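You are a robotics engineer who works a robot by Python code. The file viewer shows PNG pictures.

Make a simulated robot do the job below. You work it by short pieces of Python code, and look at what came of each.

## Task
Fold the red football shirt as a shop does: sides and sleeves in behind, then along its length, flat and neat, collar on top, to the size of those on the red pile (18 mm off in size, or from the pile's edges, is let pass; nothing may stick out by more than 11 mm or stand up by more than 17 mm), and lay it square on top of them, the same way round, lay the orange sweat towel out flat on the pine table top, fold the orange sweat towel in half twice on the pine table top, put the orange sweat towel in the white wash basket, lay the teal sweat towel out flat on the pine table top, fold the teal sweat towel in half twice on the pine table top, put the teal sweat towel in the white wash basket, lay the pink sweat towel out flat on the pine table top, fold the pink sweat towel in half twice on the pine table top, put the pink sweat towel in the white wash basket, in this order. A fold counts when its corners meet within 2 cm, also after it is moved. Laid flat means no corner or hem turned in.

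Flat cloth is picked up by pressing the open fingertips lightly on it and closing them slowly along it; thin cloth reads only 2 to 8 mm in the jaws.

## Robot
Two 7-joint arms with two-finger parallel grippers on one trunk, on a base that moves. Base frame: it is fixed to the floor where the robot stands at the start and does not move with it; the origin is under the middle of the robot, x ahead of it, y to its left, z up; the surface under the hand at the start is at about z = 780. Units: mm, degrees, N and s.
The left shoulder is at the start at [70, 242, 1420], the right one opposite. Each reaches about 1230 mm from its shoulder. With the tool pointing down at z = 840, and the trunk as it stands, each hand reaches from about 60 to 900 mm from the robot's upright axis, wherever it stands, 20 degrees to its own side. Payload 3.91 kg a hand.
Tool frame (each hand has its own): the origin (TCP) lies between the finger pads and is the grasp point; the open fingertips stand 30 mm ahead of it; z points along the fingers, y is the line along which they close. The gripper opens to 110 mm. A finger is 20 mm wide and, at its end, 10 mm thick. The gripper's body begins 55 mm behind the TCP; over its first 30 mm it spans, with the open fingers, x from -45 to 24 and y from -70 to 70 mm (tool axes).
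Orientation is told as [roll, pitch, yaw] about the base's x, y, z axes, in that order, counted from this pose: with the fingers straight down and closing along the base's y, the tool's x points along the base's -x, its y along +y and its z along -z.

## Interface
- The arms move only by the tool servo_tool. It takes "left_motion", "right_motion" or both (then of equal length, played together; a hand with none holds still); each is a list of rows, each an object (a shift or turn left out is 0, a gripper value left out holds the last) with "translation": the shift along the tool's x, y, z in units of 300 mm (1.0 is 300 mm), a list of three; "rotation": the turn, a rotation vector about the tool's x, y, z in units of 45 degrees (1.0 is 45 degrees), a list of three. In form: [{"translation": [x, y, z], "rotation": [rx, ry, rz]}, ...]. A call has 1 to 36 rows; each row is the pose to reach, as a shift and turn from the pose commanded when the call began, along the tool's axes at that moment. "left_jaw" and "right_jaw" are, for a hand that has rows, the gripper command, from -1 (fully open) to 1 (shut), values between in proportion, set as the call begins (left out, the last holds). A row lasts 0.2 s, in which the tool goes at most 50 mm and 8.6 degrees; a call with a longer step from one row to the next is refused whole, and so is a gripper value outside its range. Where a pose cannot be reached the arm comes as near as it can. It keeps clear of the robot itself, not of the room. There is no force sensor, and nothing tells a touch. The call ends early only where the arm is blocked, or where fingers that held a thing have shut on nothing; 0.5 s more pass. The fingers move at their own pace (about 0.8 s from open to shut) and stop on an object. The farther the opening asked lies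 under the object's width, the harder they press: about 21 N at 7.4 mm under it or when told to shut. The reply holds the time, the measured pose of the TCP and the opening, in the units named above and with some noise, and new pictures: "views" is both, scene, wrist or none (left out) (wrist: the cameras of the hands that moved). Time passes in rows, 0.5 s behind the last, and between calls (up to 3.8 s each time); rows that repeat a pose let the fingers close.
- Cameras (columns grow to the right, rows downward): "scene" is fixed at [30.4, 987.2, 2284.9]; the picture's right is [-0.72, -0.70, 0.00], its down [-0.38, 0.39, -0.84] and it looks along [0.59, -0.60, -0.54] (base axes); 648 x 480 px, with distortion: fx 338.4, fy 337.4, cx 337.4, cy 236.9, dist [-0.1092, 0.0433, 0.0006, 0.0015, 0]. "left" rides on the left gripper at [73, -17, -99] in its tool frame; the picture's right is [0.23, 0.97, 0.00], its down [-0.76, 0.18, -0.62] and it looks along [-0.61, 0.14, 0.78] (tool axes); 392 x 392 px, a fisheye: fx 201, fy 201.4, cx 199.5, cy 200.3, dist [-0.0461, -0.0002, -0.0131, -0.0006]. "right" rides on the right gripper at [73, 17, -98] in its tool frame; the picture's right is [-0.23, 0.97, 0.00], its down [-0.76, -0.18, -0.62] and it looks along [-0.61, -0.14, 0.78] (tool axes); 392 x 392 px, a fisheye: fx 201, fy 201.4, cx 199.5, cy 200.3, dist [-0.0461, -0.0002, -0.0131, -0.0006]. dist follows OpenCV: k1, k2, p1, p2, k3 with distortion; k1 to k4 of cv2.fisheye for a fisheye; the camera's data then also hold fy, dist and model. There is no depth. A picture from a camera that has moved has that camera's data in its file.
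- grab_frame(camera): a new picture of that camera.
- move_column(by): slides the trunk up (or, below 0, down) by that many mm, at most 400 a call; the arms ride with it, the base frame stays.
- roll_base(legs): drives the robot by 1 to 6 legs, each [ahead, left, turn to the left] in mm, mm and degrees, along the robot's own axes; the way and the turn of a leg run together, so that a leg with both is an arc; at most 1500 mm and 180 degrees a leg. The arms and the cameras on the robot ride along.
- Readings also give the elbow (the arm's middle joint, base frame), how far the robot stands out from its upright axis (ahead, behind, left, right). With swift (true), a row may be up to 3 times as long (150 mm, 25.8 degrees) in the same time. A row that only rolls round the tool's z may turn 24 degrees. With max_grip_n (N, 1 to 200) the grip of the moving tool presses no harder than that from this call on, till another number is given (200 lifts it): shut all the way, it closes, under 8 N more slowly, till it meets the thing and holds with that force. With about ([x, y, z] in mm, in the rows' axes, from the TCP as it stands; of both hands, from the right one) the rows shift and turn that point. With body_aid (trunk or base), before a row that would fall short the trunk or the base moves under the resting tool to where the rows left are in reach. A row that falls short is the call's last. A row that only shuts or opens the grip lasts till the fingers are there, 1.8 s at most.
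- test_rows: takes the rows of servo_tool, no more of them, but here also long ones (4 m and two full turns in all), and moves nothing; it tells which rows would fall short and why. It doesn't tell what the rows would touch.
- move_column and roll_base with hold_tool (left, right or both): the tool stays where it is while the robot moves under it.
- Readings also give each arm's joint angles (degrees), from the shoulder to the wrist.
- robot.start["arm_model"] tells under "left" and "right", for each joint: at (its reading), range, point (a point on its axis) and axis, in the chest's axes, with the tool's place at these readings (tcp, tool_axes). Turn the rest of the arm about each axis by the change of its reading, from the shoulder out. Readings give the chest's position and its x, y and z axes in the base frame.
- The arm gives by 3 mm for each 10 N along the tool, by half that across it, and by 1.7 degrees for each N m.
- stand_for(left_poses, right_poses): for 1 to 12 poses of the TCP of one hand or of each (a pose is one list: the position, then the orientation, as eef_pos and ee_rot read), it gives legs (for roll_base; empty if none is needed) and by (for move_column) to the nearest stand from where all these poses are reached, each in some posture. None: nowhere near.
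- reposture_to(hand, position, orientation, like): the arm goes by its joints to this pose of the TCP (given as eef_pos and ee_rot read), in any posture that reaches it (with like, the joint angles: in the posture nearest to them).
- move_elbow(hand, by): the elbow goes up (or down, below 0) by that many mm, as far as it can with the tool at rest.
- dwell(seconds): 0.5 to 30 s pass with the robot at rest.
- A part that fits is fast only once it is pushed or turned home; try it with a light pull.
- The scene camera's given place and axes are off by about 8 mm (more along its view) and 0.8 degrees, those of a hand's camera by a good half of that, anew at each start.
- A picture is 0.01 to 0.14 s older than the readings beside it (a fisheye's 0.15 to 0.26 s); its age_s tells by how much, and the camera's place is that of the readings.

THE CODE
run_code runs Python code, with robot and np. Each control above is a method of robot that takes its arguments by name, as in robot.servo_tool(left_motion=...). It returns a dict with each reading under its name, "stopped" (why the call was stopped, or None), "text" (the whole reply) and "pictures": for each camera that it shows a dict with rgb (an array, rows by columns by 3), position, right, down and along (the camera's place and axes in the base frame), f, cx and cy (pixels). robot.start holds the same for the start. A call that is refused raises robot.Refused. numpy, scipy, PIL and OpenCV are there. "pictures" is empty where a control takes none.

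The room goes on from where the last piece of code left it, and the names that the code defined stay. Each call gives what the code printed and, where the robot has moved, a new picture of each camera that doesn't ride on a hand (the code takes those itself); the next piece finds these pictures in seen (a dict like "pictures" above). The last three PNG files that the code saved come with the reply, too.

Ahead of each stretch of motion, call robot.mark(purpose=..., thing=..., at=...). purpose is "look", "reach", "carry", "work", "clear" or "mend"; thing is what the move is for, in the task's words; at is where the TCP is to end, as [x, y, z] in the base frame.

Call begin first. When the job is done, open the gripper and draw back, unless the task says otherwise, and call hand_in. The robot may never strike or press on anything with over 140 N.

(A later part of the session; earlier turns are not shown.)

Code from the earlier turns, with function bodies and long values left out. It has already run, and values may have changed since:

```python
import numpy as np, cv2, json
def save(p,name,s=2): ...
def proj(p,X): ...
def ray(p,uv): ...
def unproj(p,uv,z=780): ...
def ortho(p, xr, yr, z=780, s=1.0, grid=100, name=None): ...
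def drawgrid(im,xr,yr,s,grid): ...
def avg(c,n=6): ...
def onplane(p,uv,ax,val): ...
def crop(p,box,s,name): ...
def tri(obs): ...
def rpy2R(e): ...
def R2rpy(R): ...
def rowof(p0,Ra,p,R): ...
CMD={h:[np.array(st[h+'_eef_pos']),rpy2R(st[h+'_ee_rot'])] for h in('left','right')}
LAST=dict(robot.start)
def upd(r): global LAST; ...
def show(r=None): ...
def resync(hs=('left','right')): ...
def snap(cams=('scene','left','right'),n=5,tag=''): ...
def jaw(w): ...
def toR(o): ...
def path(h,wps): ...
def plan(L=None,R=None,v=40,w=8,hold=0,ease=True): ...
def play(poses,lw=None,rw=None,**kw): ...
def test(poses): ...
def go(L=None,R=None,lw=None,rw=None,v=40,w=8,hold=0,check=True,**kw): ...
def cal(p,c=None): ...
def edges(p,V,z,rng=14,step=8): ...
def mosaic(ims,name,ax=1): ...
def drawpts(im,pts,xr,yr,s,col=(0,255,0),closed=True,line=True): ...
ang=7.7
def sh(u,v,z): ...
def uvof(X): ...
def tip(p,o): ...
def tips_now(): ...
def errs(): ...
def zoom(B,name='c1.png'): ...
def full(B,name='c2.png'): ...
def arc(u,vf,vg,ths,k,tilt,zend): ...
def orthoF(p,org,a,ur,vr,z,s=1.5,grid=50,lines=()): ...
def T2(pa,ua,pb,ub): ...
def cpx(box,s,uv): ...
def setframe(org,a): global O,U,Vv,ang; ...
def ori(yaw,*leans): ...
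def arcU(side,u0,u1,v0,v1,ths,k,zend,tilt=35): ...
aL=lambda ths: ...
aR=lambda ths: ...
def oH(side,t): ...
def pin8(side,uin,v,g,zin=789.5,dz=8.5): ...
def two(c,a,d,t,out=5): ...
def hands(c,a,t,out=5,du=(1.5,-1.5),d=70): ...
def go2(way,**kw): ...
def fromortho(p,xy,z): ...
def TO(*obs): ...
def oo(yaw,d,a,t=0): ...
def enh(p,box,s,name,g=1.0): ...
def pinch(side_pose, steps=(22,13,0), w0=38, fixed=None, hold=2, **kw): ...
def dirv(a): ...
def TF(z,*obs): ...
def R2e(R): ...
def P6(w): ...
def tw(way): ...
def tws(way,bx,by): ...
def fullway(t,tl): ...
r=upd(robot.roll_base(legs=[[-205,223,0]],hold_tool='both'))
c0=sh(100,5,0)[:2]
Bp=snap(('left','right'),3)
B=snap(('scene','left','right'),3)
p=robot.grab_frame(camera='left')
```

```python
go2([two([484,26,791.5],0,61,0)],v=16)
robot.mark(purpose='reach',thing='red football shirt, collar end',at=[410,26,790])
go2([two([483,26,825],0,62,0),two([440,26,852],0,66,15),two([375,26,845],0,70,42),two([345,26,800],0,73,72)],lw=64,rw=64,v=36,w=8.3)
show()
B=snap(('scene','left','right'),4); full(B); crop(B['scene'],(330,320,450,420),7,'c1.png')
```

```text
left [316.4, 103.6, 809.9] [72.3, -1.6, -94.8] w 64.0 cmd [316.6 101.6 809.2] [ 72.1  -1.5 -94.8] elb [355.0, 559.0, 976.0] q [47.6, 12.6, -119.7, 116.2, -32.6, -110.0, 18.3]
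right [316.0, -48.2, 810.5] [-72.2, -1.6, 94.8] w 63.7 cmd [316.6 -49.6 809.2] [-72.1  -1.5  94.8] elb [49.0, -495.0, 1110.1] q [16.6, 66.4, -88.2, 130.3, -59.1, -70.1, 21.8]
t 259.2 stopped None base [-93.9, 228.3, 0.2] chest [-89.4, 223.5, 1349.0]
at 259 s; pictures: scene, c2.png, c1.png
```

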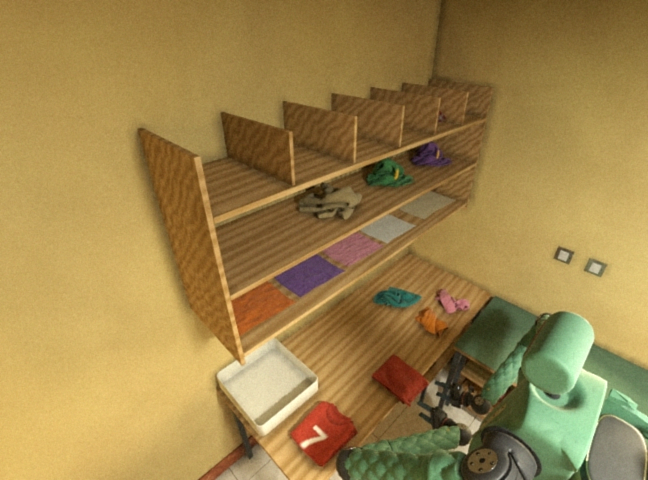

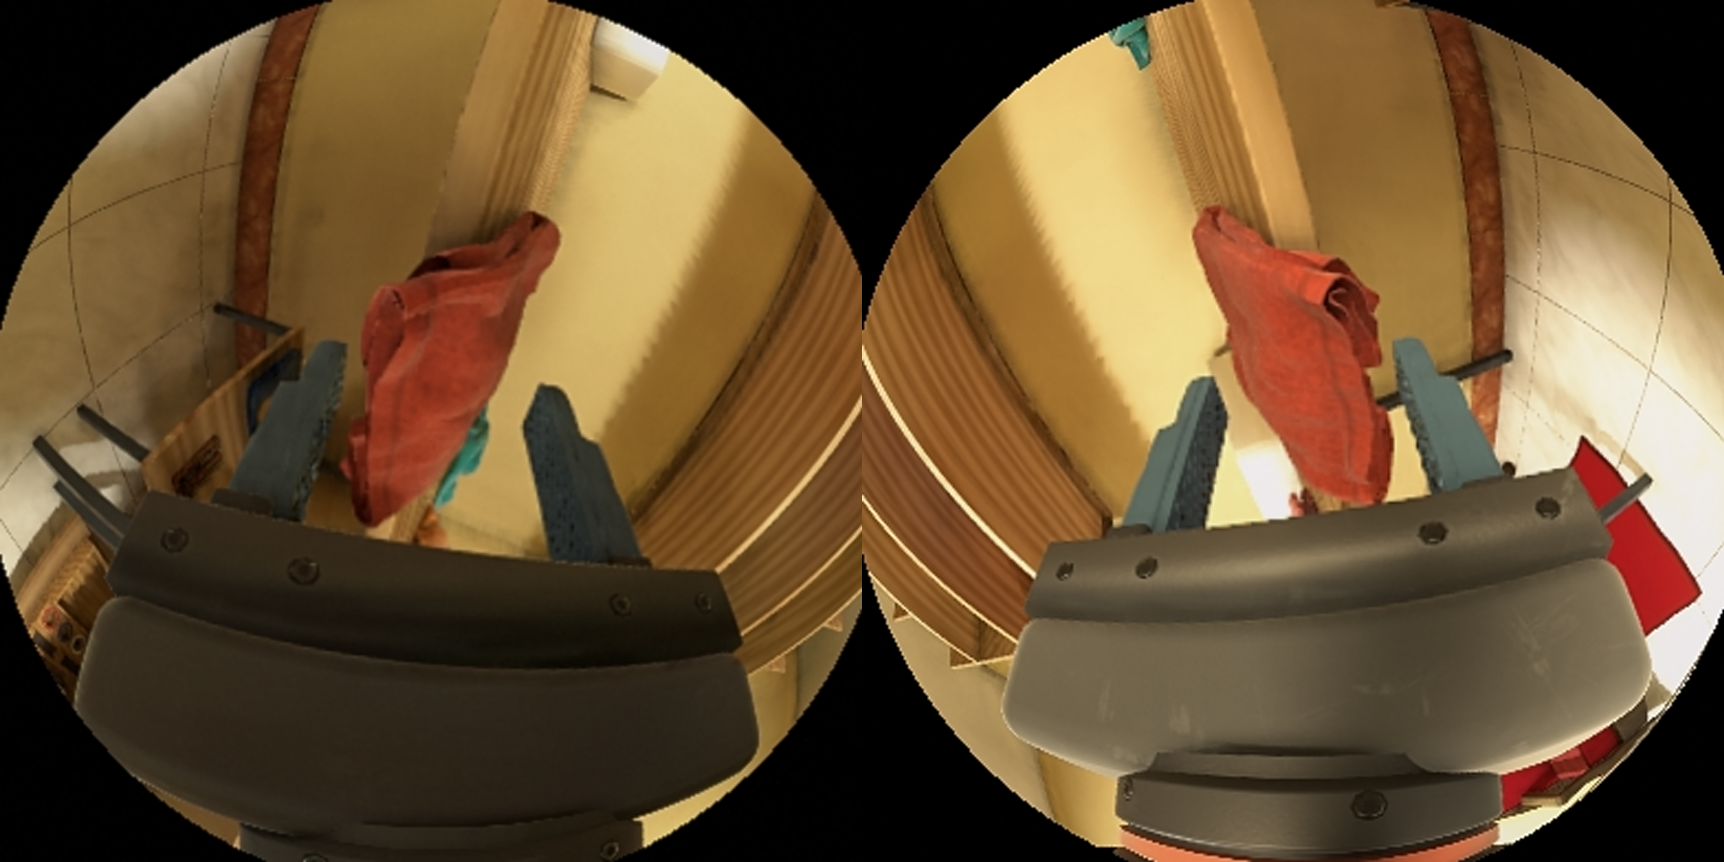

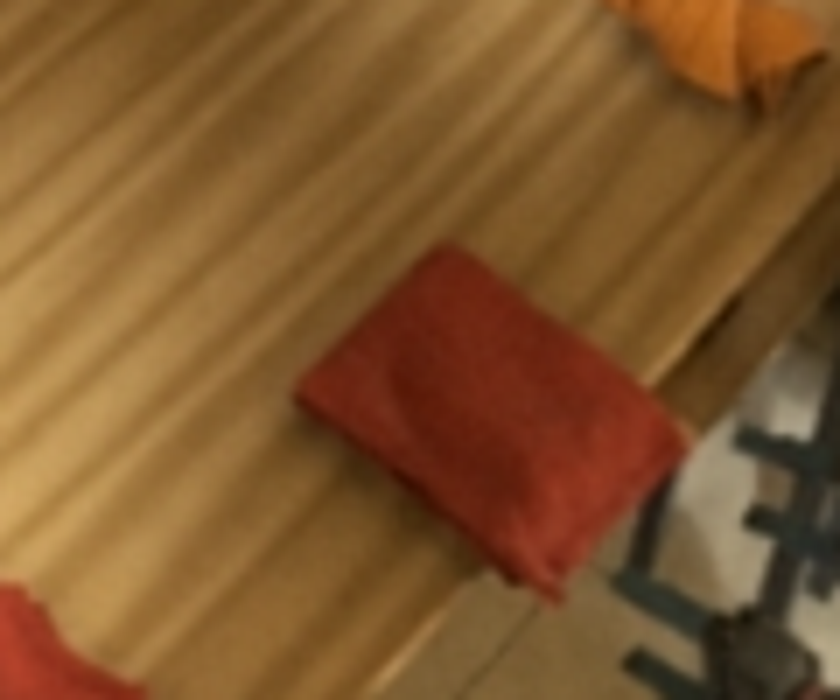

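```python
def TP(*obs):
    X,e=tri([(cal(p),(np.array(uv,float)+.5)/s-.5) for p,uv,s in obs]); return X,np.abs(e).max()
Lc,Rc=B['left'],B['right']
print('R neck',TP((Lc,(343,468),2.2),(Rc,(517,297),2.2)))
print('R hem',TP((Lc,(368,523),2.2),(Rc,(470,291),2.2)))
print('L hem',TP((Lc,(386,292),2.2),(Rc,(513,499),2.2)))
def vert(p,x0,yr,zr,s=3,grid=20):
    ys=np.arange(yr[1],yr[0],-1/s); zs=np.arange(zr[1],zr[0],-1/s); Y,Z=np.meshgrid(ys,zs)
    uv=proj(cal(p),np.stack([np.full_like(Y,x0),Y,Z],-1)).astype(np.float32)
    im=cv2.remap(p['rgb'],uv[...,0],uv[...,1],cv2.INTER_CUBIC)
    return drawgrid(im,zr,yr,s,grid)
mosaic([vert(p,390,(-120,170),(720,850),s=4) for p in (Lc,Rc)],'c1.png',0)
mosaic([orthoF(B['scene'],[0,0],0,(340,680),(-120,170),z,s=2.5,grid=20) for z in (800,)],'c2.png')
```

```text
R neck (array([405.3, -33.1, 742.5]), np.float64(0.4))
R hem (array([387.3, -52.8, 772.2]), np.float64(0.2))
L hem (array([391.9, 104. , 762.9]), np.float64(4.7))
at 259 s; pictures: c1.png, c2.png
```

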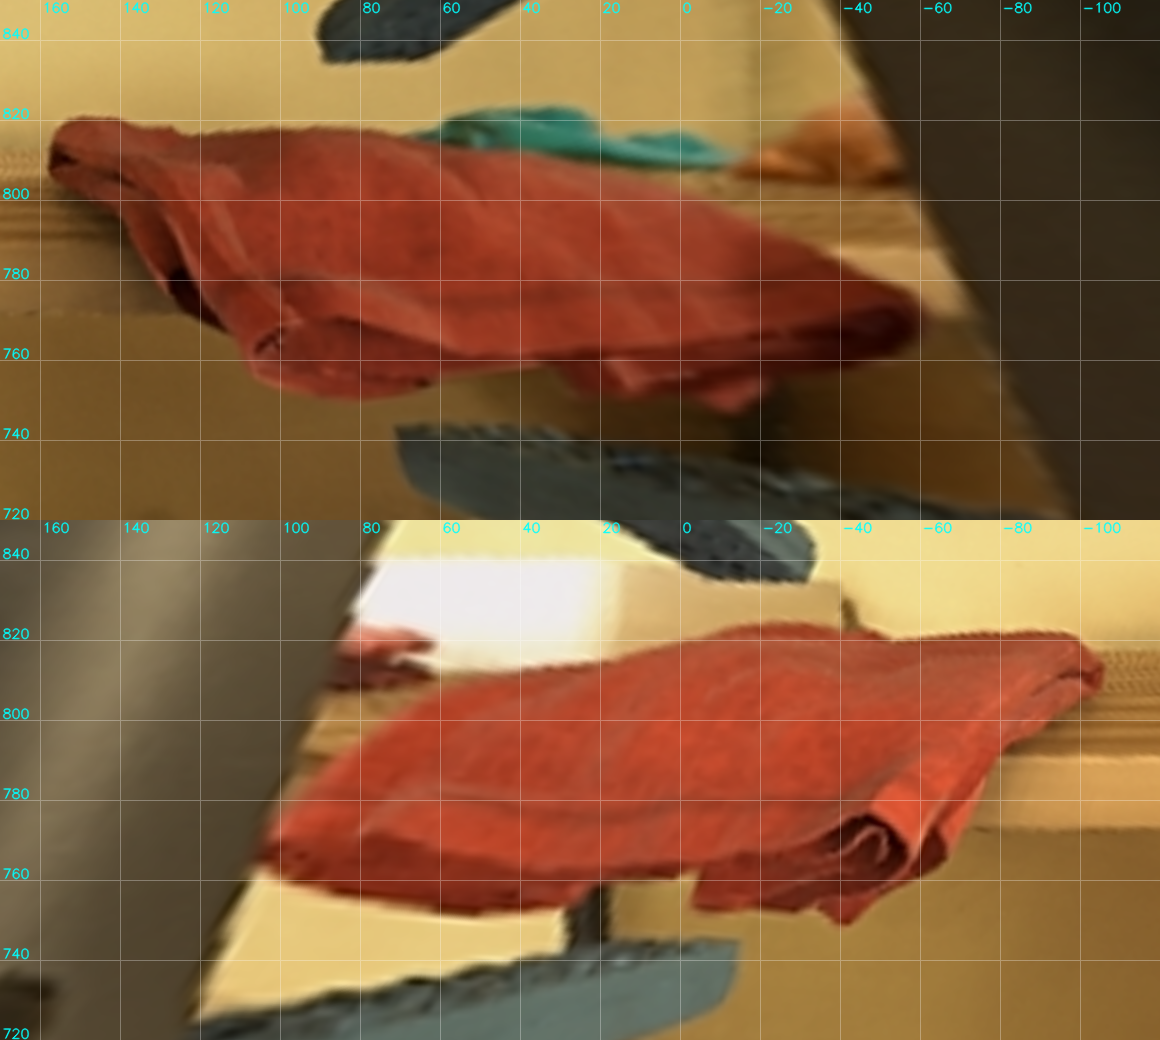

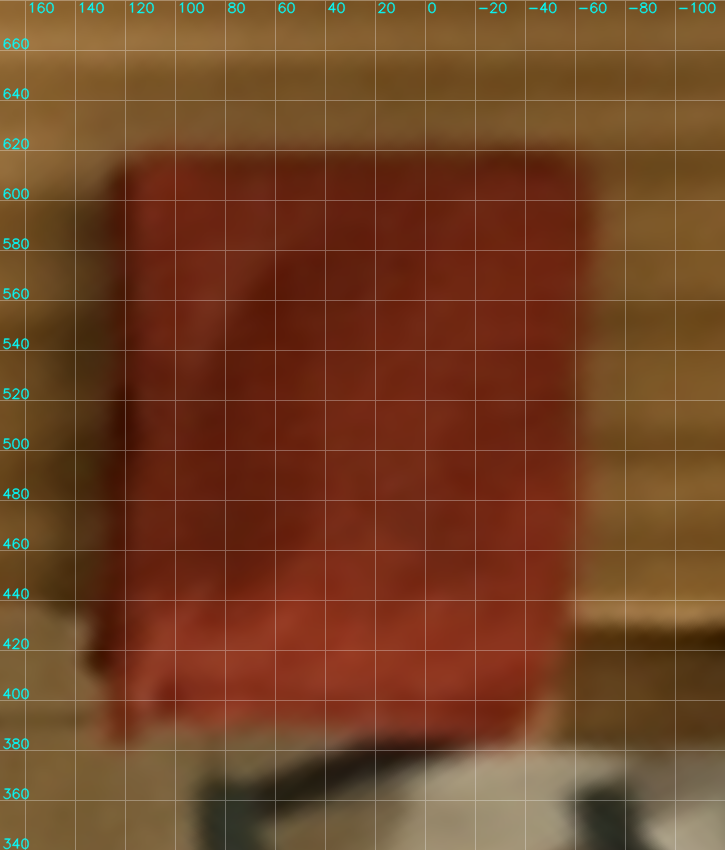

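```python
T=76; cdir=np.array([np.cos(np.radians(T)),0,np.sin(np.radians(T))])
def low(x,z,w,y=26,d=72,t=None):
    t=T if t is None else t
    c=np.array([x,y,z])+w/2*np.array([np.cos(np.radians(t)),0,np.sin(np.radians(t))]); return two(c,0,d,t)
go2([low(360,735,94),low(400,728,94),low(438,731,94)],lw=94,rw=94,v=25)
for (x,z,w) in [(437,749,70),(434,765,52),(432,778,38)]:
    go2([low(x,z,w)],lw=w,rw=w,hold=1,check=False)
show()
B=snap(('scene','left','right'),3); full(B); zoom(B)
```

```text
left [407.2, 102.5, 804.7] [75.9, -1.0, -94.9] w 38.1 cmd [407.6 100.6 803.7] [ 76.1  -1.2 -94.9] elb [345.0, 591.0, 975.0] q [46.3, 16.2, -111.5, 110.5, -36.2, -99.5, 14.7]
right [407.5, -46.8, 805.3] [-75.8, -1.2, 94.9] w 37.8 cmd [407.6 -48.6 803.7] [-76.1  -1.2  94.9] elb [82.0, -480.0, 1093.0] q [21.5, 63.1, -84.5, 124.2, -56.0, -65.5, 22.1]
t 263.2 stopped None base [-93.9, 228.3, 0.2] chest [-88.4, 223.7, 1349.1]
at 263 s; pictures: scene, c2.png, c1.png
```

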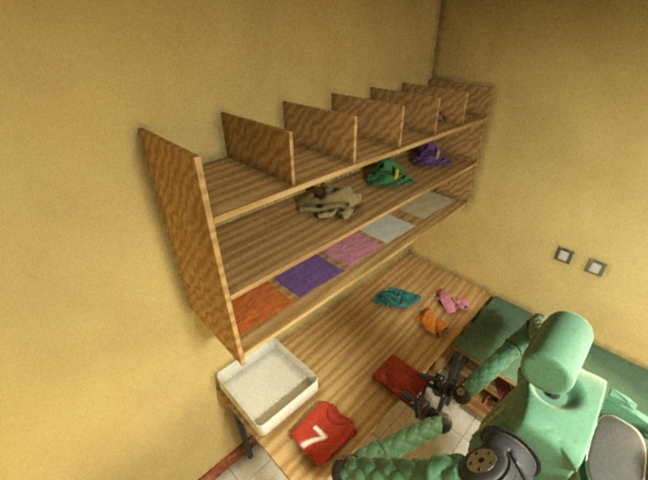

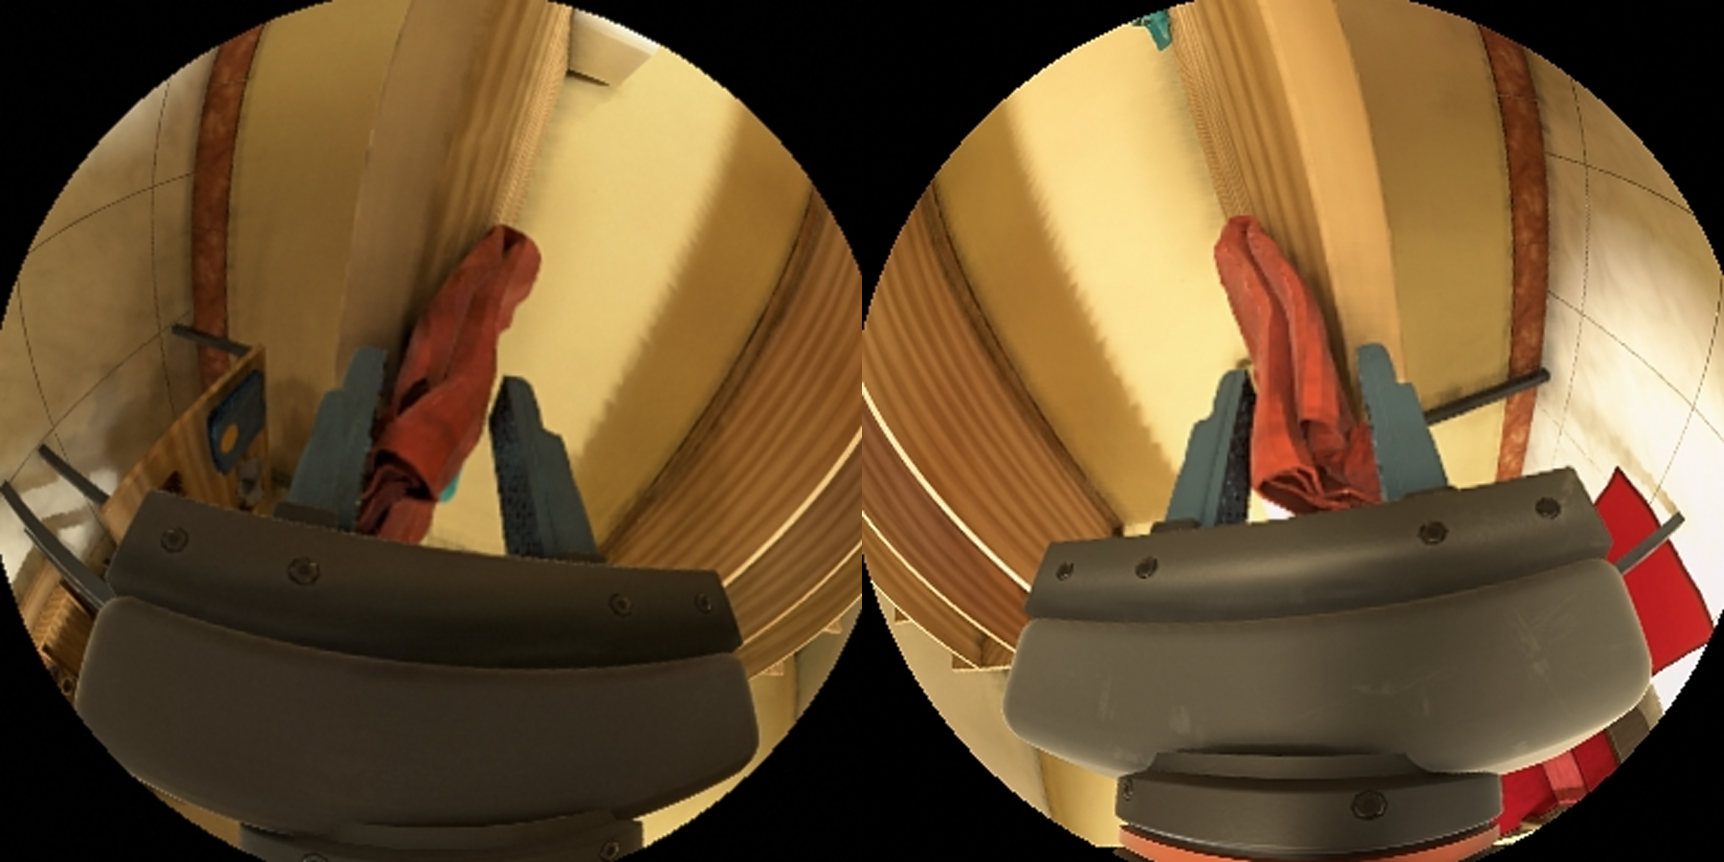

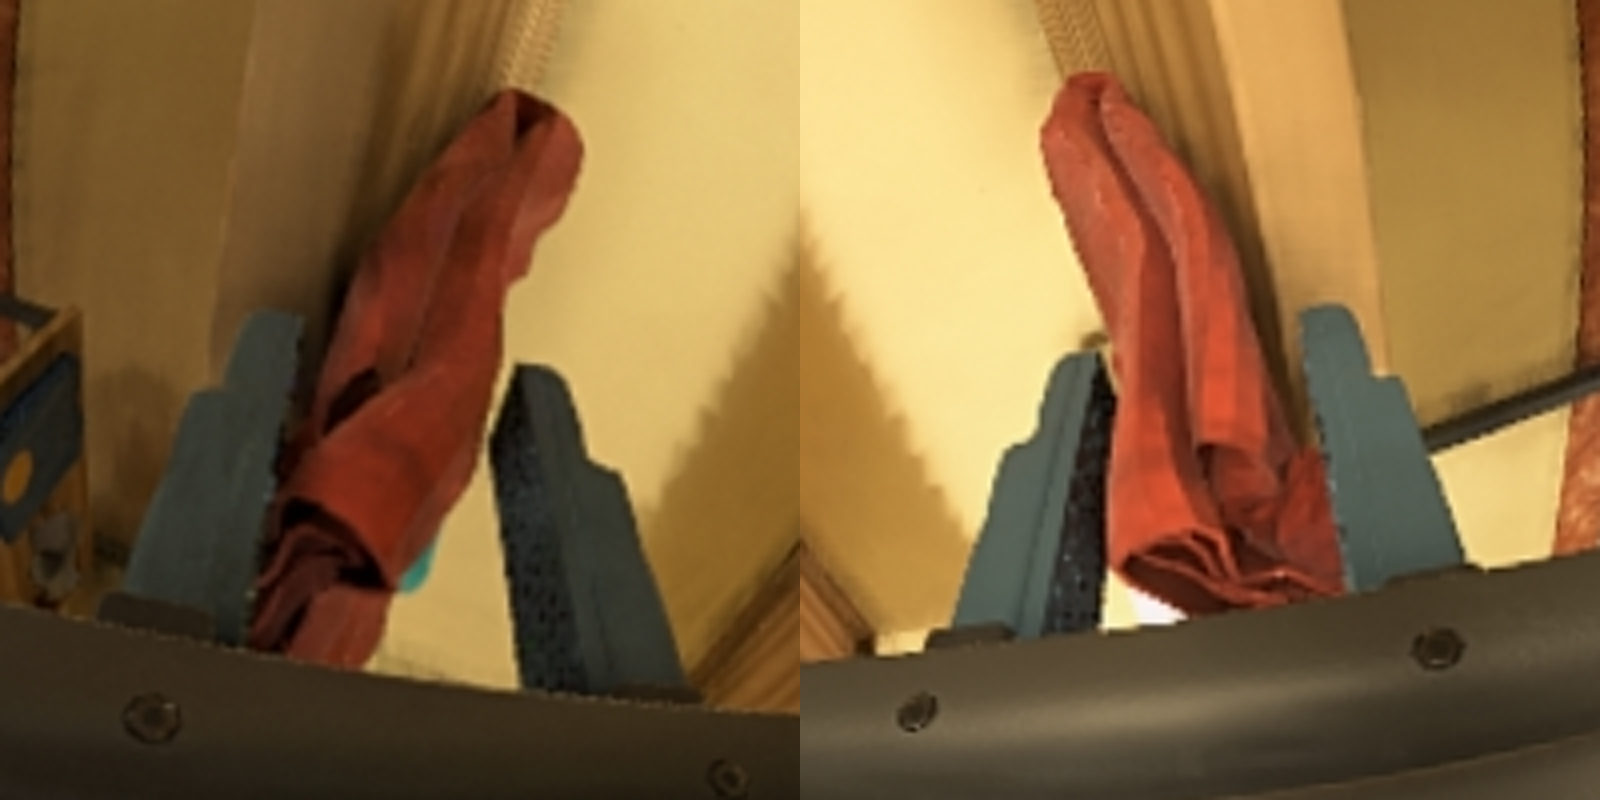

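```python
go2([low(434,781,22)],lw=22,rw=22,hold=1,check=False)
go2([low(435,783,8)],lw=0,rw=0,hold=3,check=False)
print(LAST['left_width'],LAST['right_width'])
robot.mark(purpose='carry',thing='red football shirt, folded',at=[585,415,850])
# lift about the fold end, which rests at x=620
def liftw(phi,t): 
    ph=np.radians(phi); Rr=184
    return two([616-Rr*np.cos(ph)+6*np.sin(ph),26,788+Rr*np.sin(ph)],0,72,t)
go2([liftw(8,74),liftw(22,64),liftw(36,52)],v=25,w=6)
show()
B=snap(('scene','left','right'),3); full(B); crop(B['scene'],(330,300,470,430),7,'c1.png')
```

```text
7.0 8.9
left [446.7, 102.2, 916.5] [52.2, -3.2, -94.1] w 7.0 cmd [447.1 100.6 914.6] [ 52.1  -3.1 -93.9] elb [378.0, 615.0, 1020.0] q [51.3, 19.1, -95.6, 122.6, -3.6, -98.1, 4.5]
right [446.8, -47.2, 916.3] [-52.1, -3.1, 94.1] w 8.6 cmd [447.1 -48.6 914.6] [-52.1  -3.1  93.9] elb [113.0, -508.0, 1175.0] q [36.4, 69.7, -80.2, 137.6, -7.3, -62.6, -0.6]
t 266.7 stopped None base [-94.0, 228.3, 0.2] chest [-87.0, 223.8, 1349.0]
at 267 s; pictures: scene, c2.png, c1.png
```

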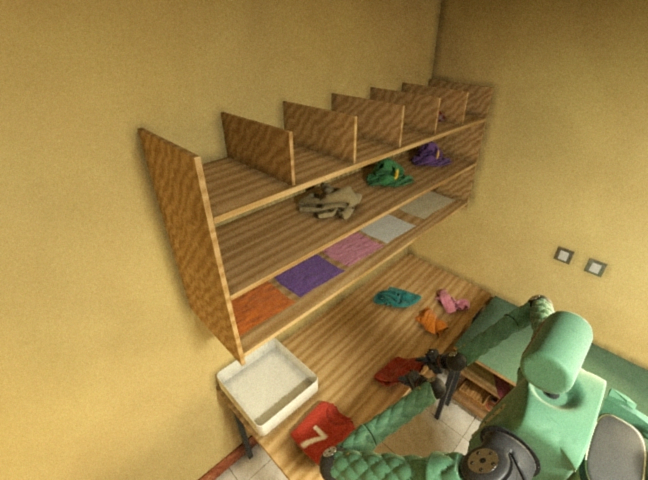

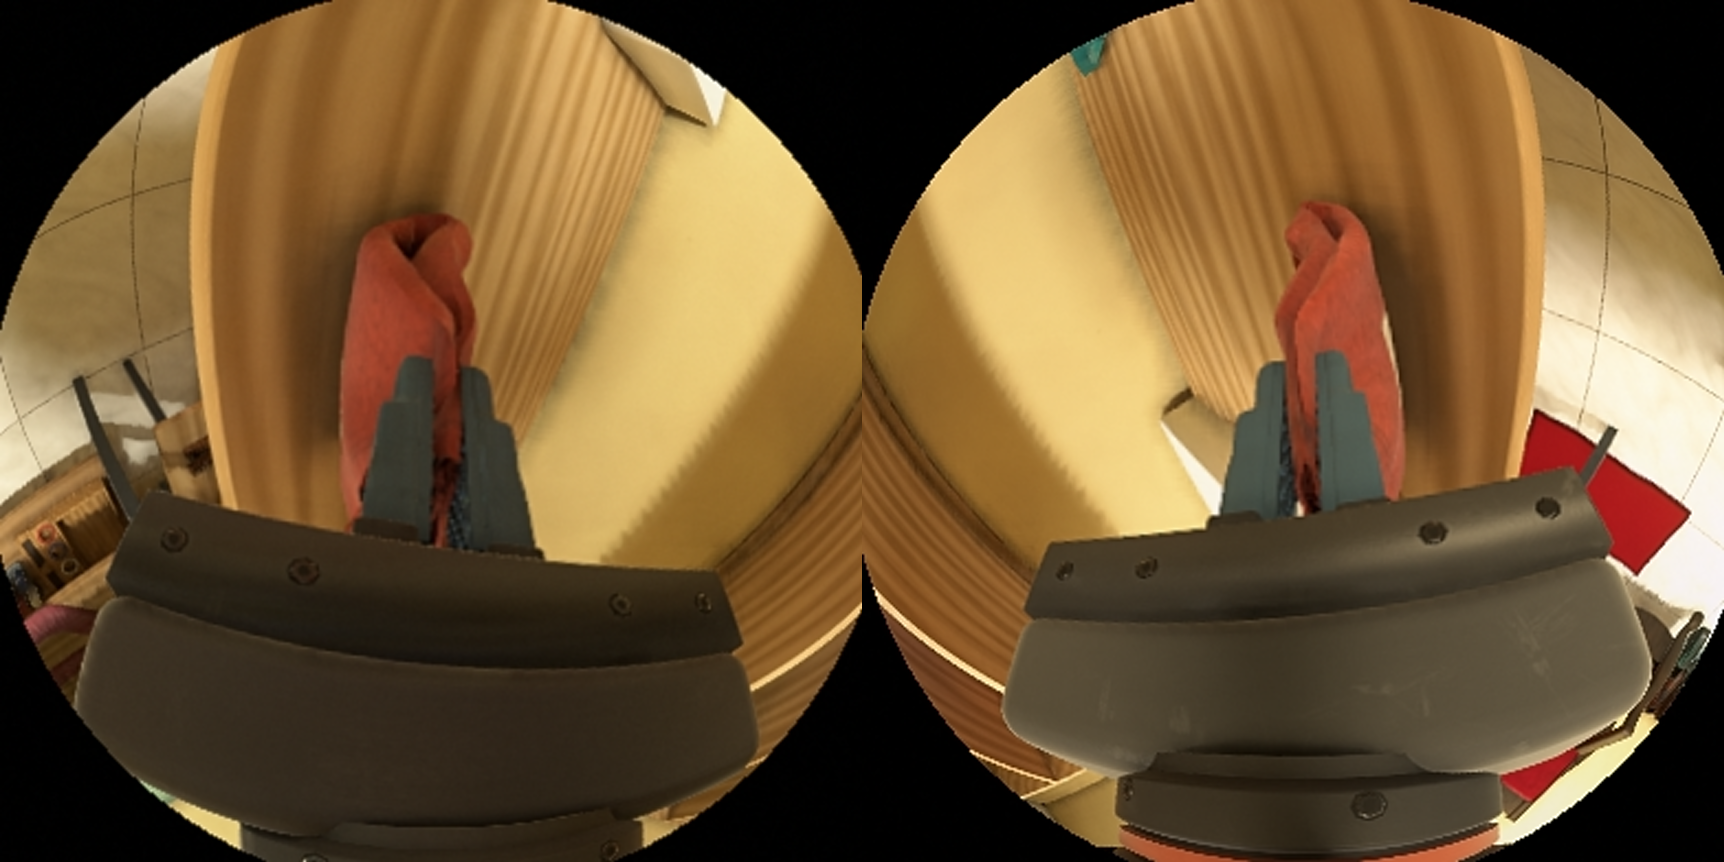

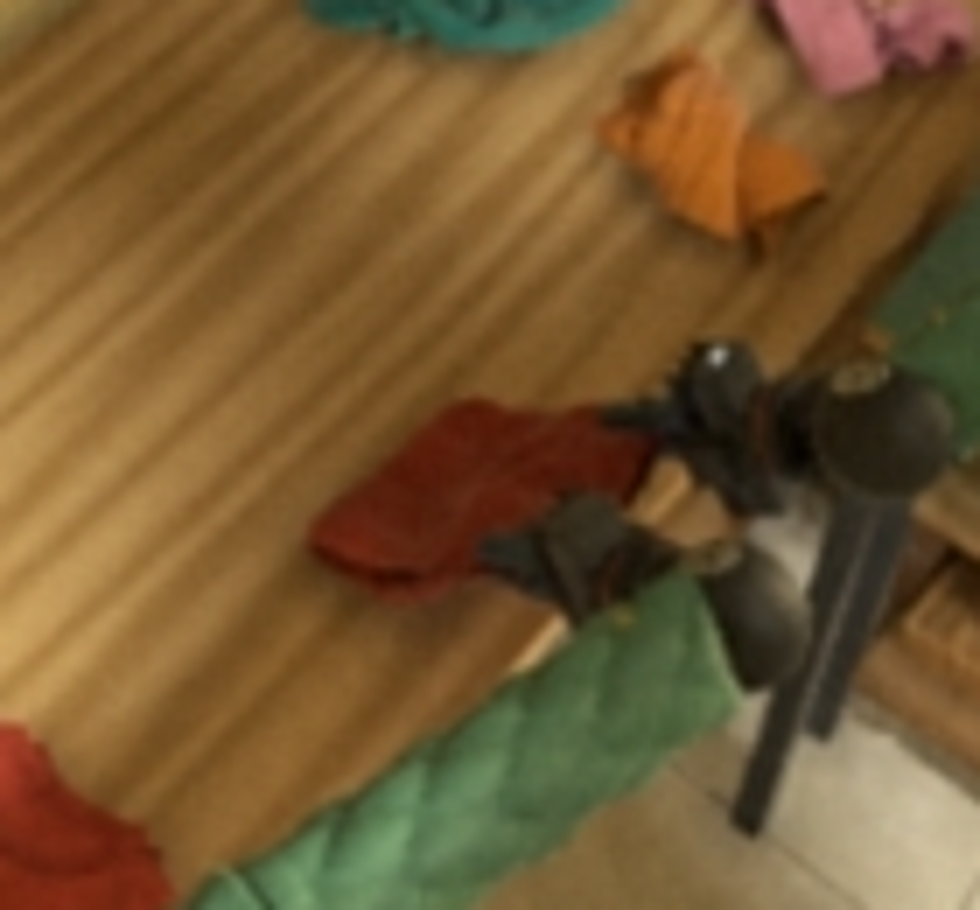

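```python
print(LAST['time_s'],CMD['left'][0].round(1))
assert abs(CMD['left'][0][2]-914.6)<1
way=[two([505,26,945],0,72,36),two([555,30,985],0,72,18),two([590,70,1025],-4,72,4),two([595,190,1035],-24,72,0),two([590,330,1035],-47,72,0),two([586,470,1035],-70,72,0),two([583,600,1030],-88.5,72,0)]
go2(way,v=30,w=6)
show()
B=snap(('scene','left','right'),4); full(B); crop(B['scene'],(240,330,400,480),7,'c1.png')
```

```text
266.7 [447.1 100.6 914.6]
left [657.0, 603.8, 1060.6] [-0.1, -4.8, -178.5] w 7.0 cmd [ 657.6  602.  1059.9] [   0.    -5.  -178.5] elb [269.0, 907.0, 1227.0] q [64.9, 57.0, -66.7, 103.1, 80.1, -98.0, -135.6]
right [508.3, 602.0, 1060.7] [0.0, -5.2, 1.4] w 8.1 cmd [ 508.4  598.  1059.9] [ 0.  -5.   1.5] elb [476.0, 101.0, 1179.0] q [70.5, -8.1, -81.2, 88.7, 64.2, -100.5, 91.3]
t 274.3 stopped None base [-93.9, 228.4, 0.2] chest [-83.2, 235.2, 1349.8]
at 275 s; pictures: scene, c2.png, c1.png
```

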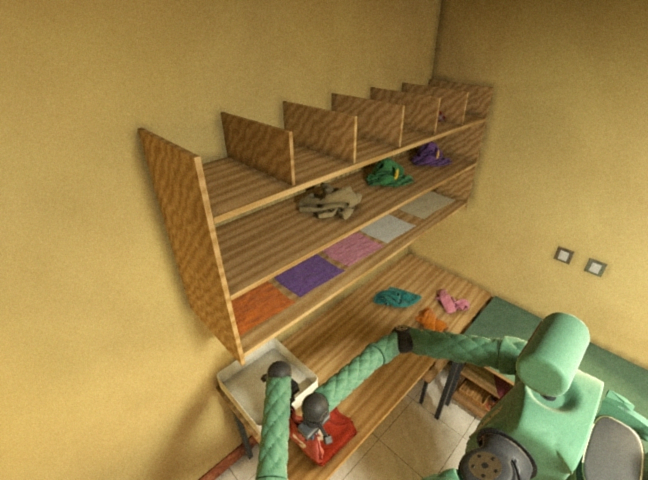

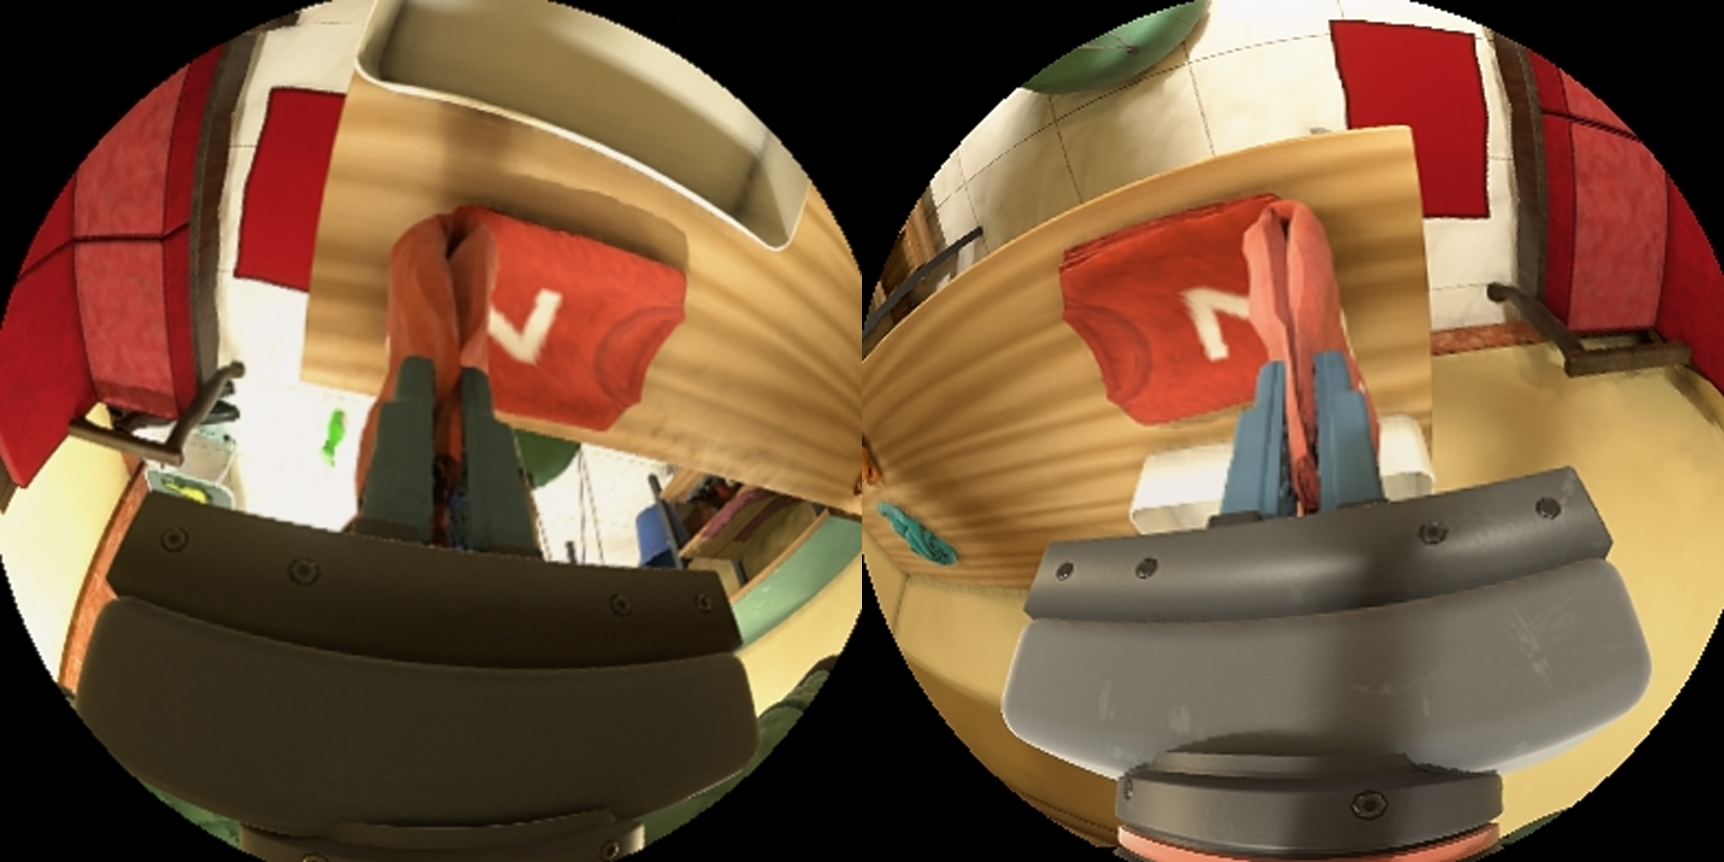

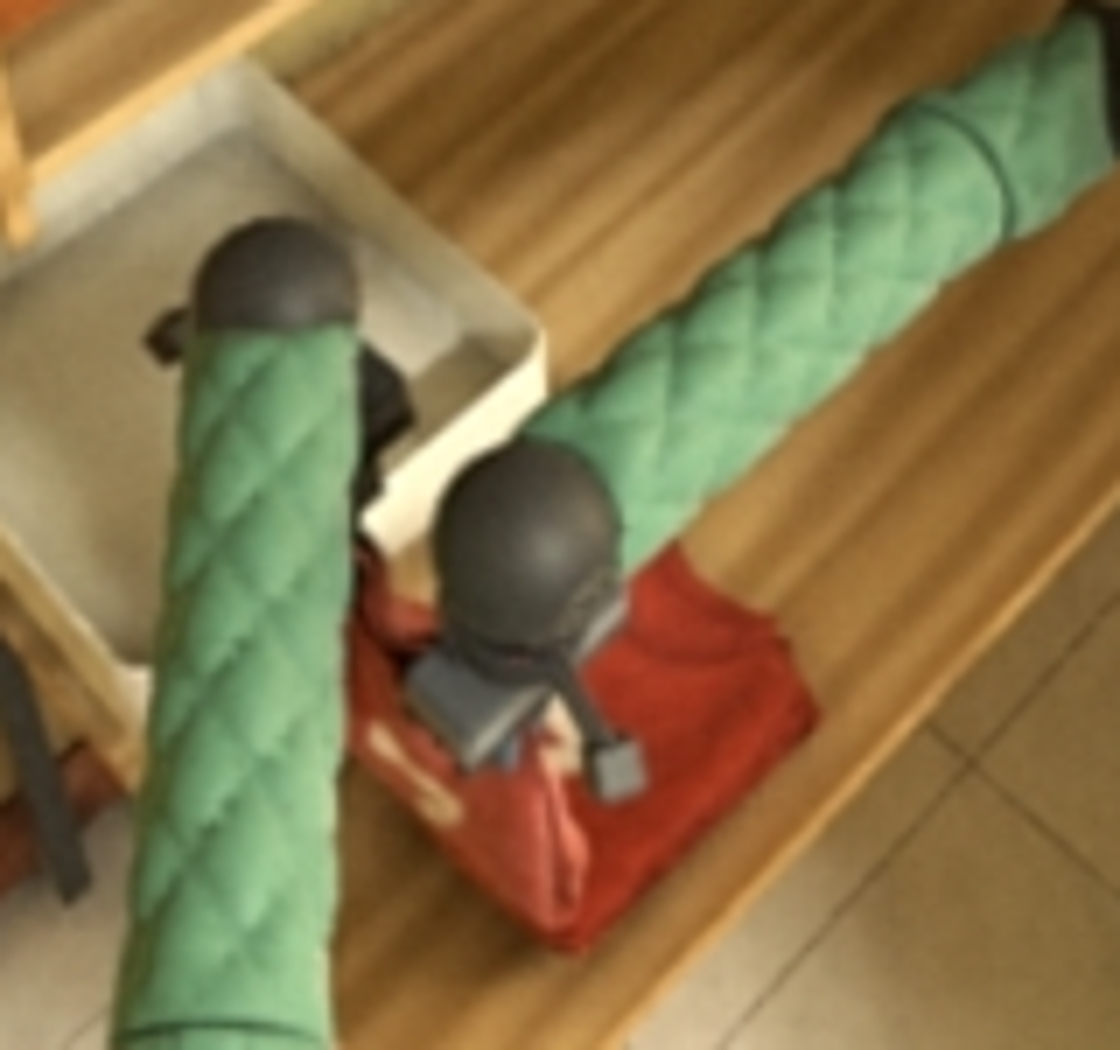

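```python
Bh=B
mosaic([orthoF(B[c],[0,0],0,(450,730),(320,660),810,s=2.6,grid=20) for c in ('left','right')],'c1.png')
for c,uv,x in (('left',(430,212),678),('right',(1290-862,202),488)):
    p=cal(B[c]); d=ray(p,(np.array(uv)+.5)/2.2-.5)[0]; o=p['position']; print(c,o.round(), (o+d*(x-o[0])/d[0]).round(), (o+d*(840-o[2])/d[2]).round())
# scene: near lower corner of the packet
p=cal(B['scene']); uv=np.array([240+555/7,330+935/7])-.5
print(TP((B['scene'],(240*7+555,330*7+935),7),(B['right'],(1295-862,203),2.2)))
print('neck far',TP((B['left'],(684,312),2.2),(B['right'],(1107-862,396),2.2)))
print('neck near',TP((B['left'],(640,400),2.2),(B['right'],(1062-862,318),2.2)))
```

```text
left [ 738.  623. 1152.] [678. 620. 891.] [666. 619. 840.]
right [ 421.  616. 1161.] [488. 599. 834.] [487. 599. 840.]
(array([484.9, 603.4, 856.1]), np.float64(0.2))
neck far (array([647.1, 360.9, 796.6]), np.float64(1.1))
neck near (array([539.7, 359.9, 804.8]), np.float64(0.8))
at 275 s; pictures: c1.png
```

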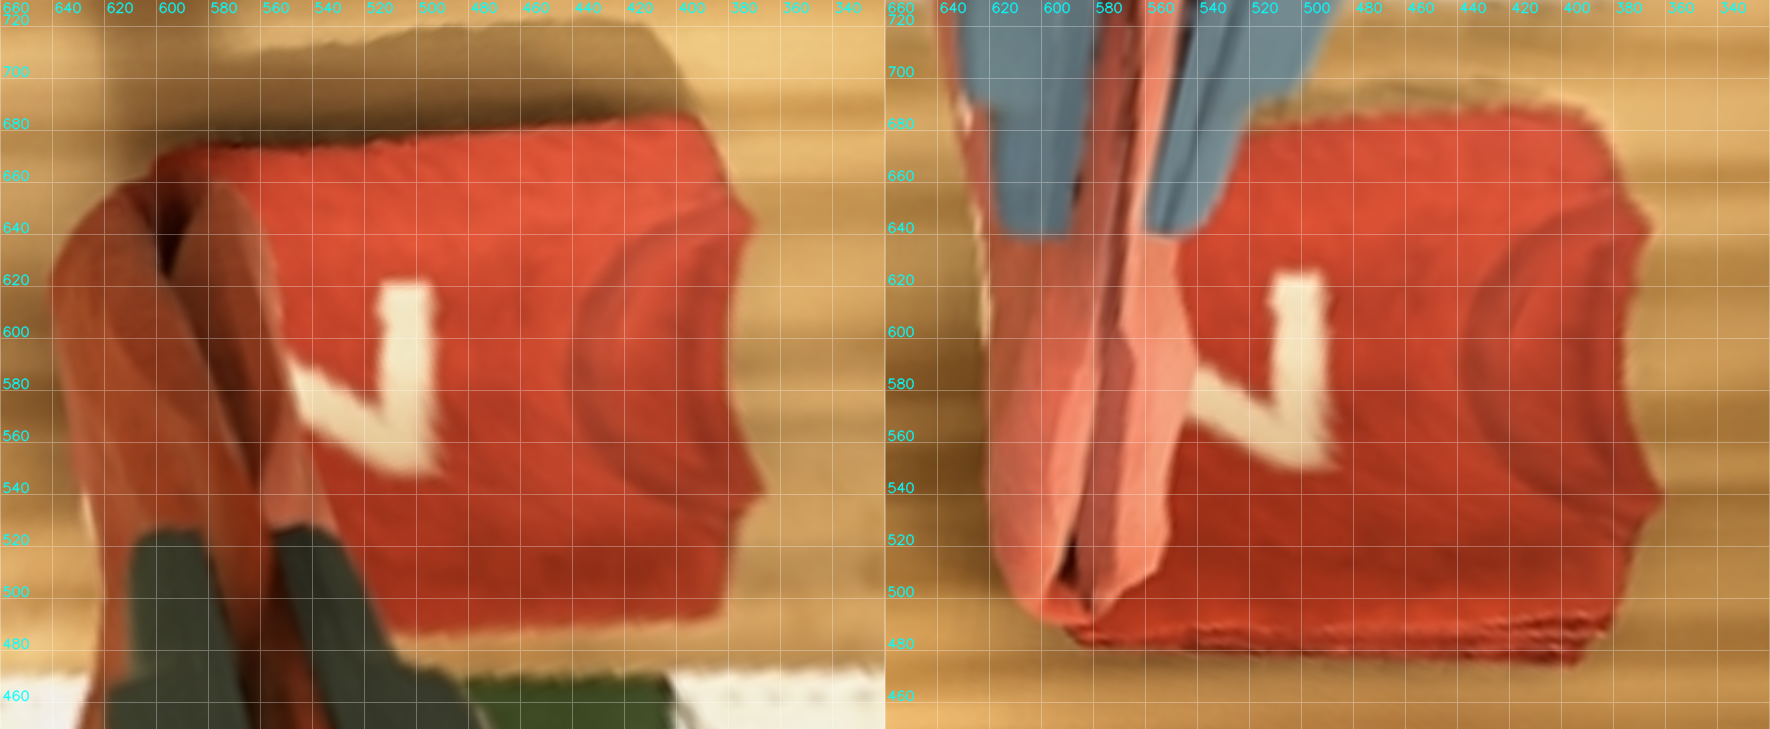

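```python
def layw(phi,dy=0,dx=0):
    ph=np.radians(phi); f=phi/90
    Rr=173*(1-0.09*np.sin(2*ph)); yc=608-20*f; zc=816+8*f
    y=yc-Rr*np.sin(ph)+dy
    return two([582+6*(608-y)/193+dx,y-2,zc+Rr*np.cos(ph)],-88.5+0.7*f,72,-0.66*phi)
go2([two([582,607,1010],-88.5,72,0),layw(0)],v=15)
go2([layw(p) for p in (12,25,38,50,62)],v=18,w=5)
show()
B=snap(('scene','left','right'),4); full(B); crop(B['scene'],(240,330,400,480),7,'c1.png')
```

```text
left [662.1, 434.4, 921.0] [-41.0, -3.8, -175.0] w 6.8 cmd [662.1 433.9 919.3] [ -41.    -3.8 -174.7] elb [456.0, 707.0, 1289.0] q [84.5, 29.3, -112.9, 93.3, 73.0, -104.7, -108.9]
right [512.3, 430.0, 920.2] [41.0, -3.9, -1.4] w 8.1 cmd [512.9 428.7 919.3] [41.  -3.8 -1.3] elb [369.0, -178.0, 1016.0] q [48.6, 21.6, -75.5, 108.8, 56.0, -57.7, 78.5]
t 280.4 stopped None base [-93.9, 228.3, 0.2] chest [-82.5, 229.3, 1349.2]
at 281 s; pictures: scene, c2.png, c1.png
```

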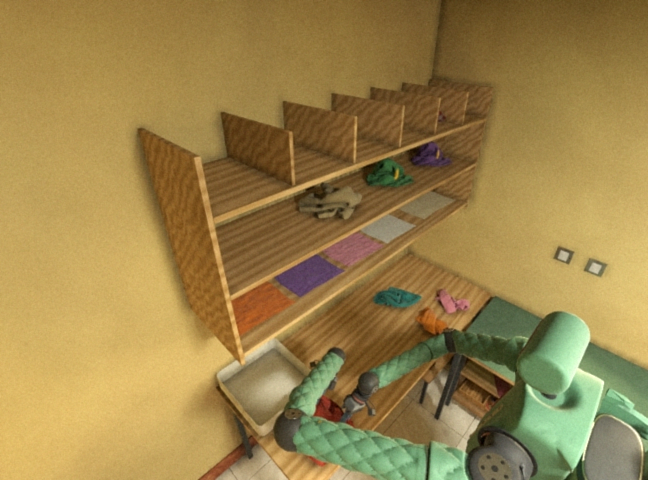

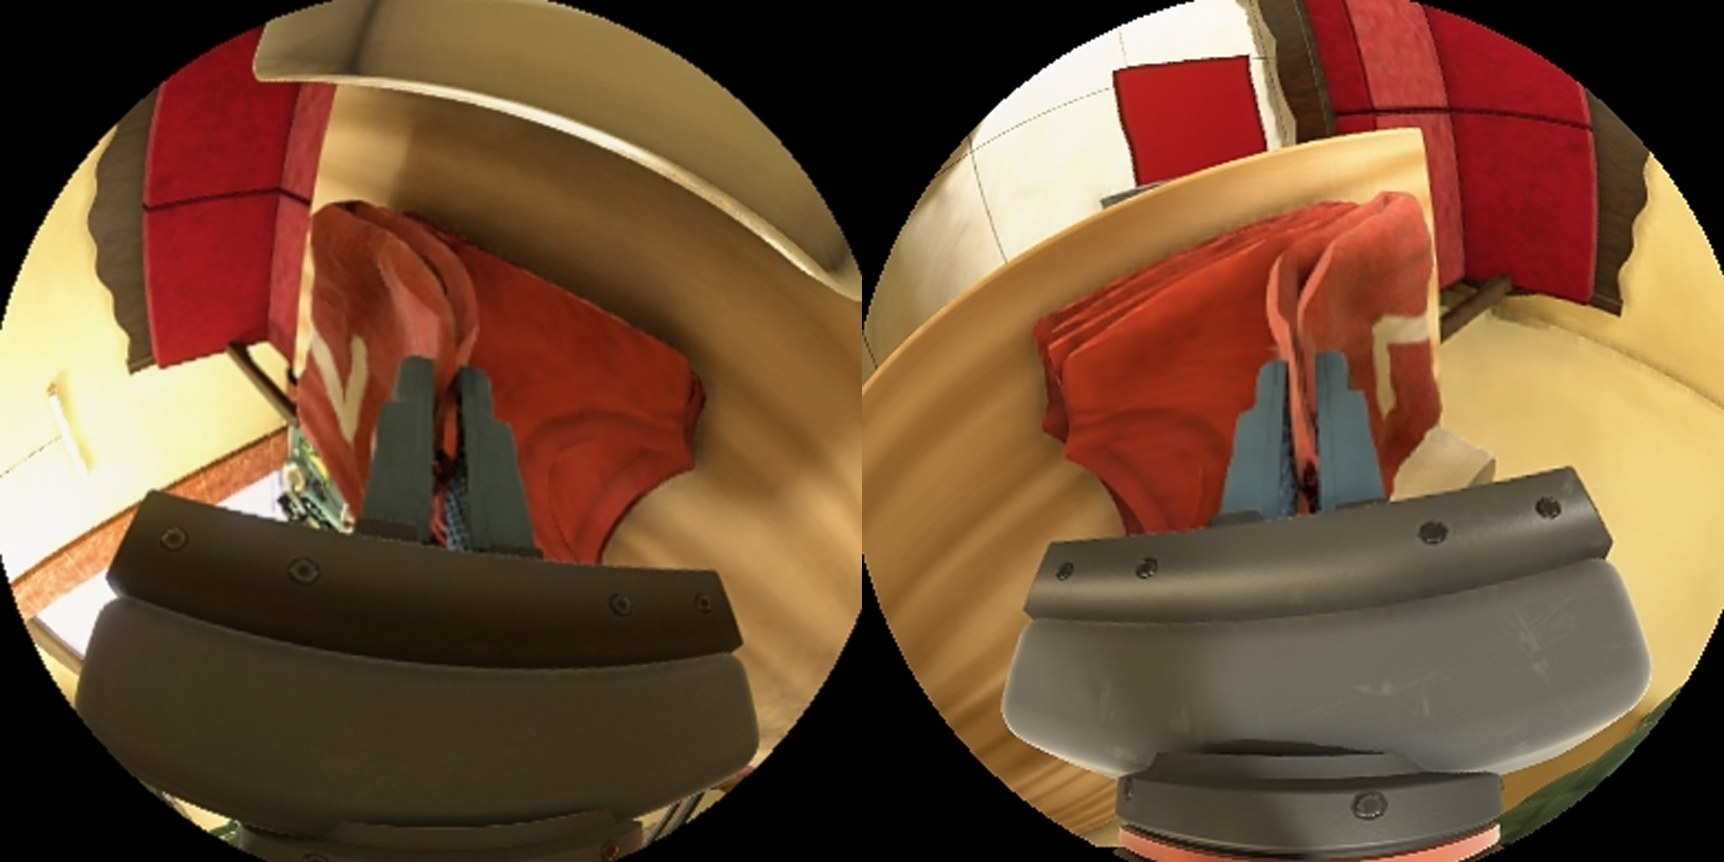

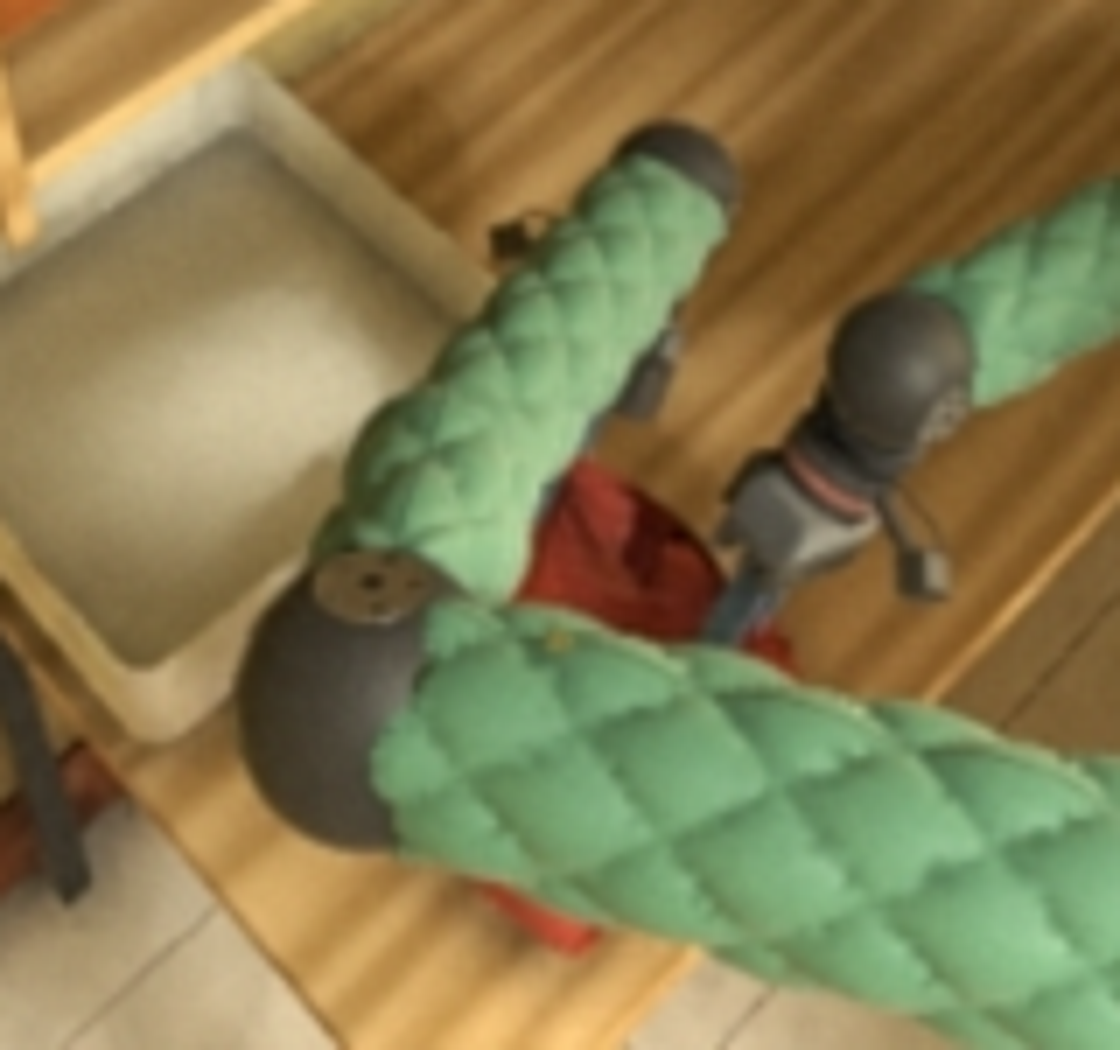

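```python
print(LAST['time_s'],CMD['left'][0].round(1))
def side(p,x0,s=3.2): return vert(p,x0,(340,660),(770,920),s=s)
mosaic([side(B['right'],487),side(B['left'],672)],'c1.png',0)
mosaic([orthoF(B[c],[0,0],0,(450,730),(320,660),z,s=2.6,grid=20) for c,z in (('left',822),('right',822))],'c2.png')
```

```text
280.4 [662.1 433.9 919.3]
at 281 s; pictures: c1.png, c2.png
```

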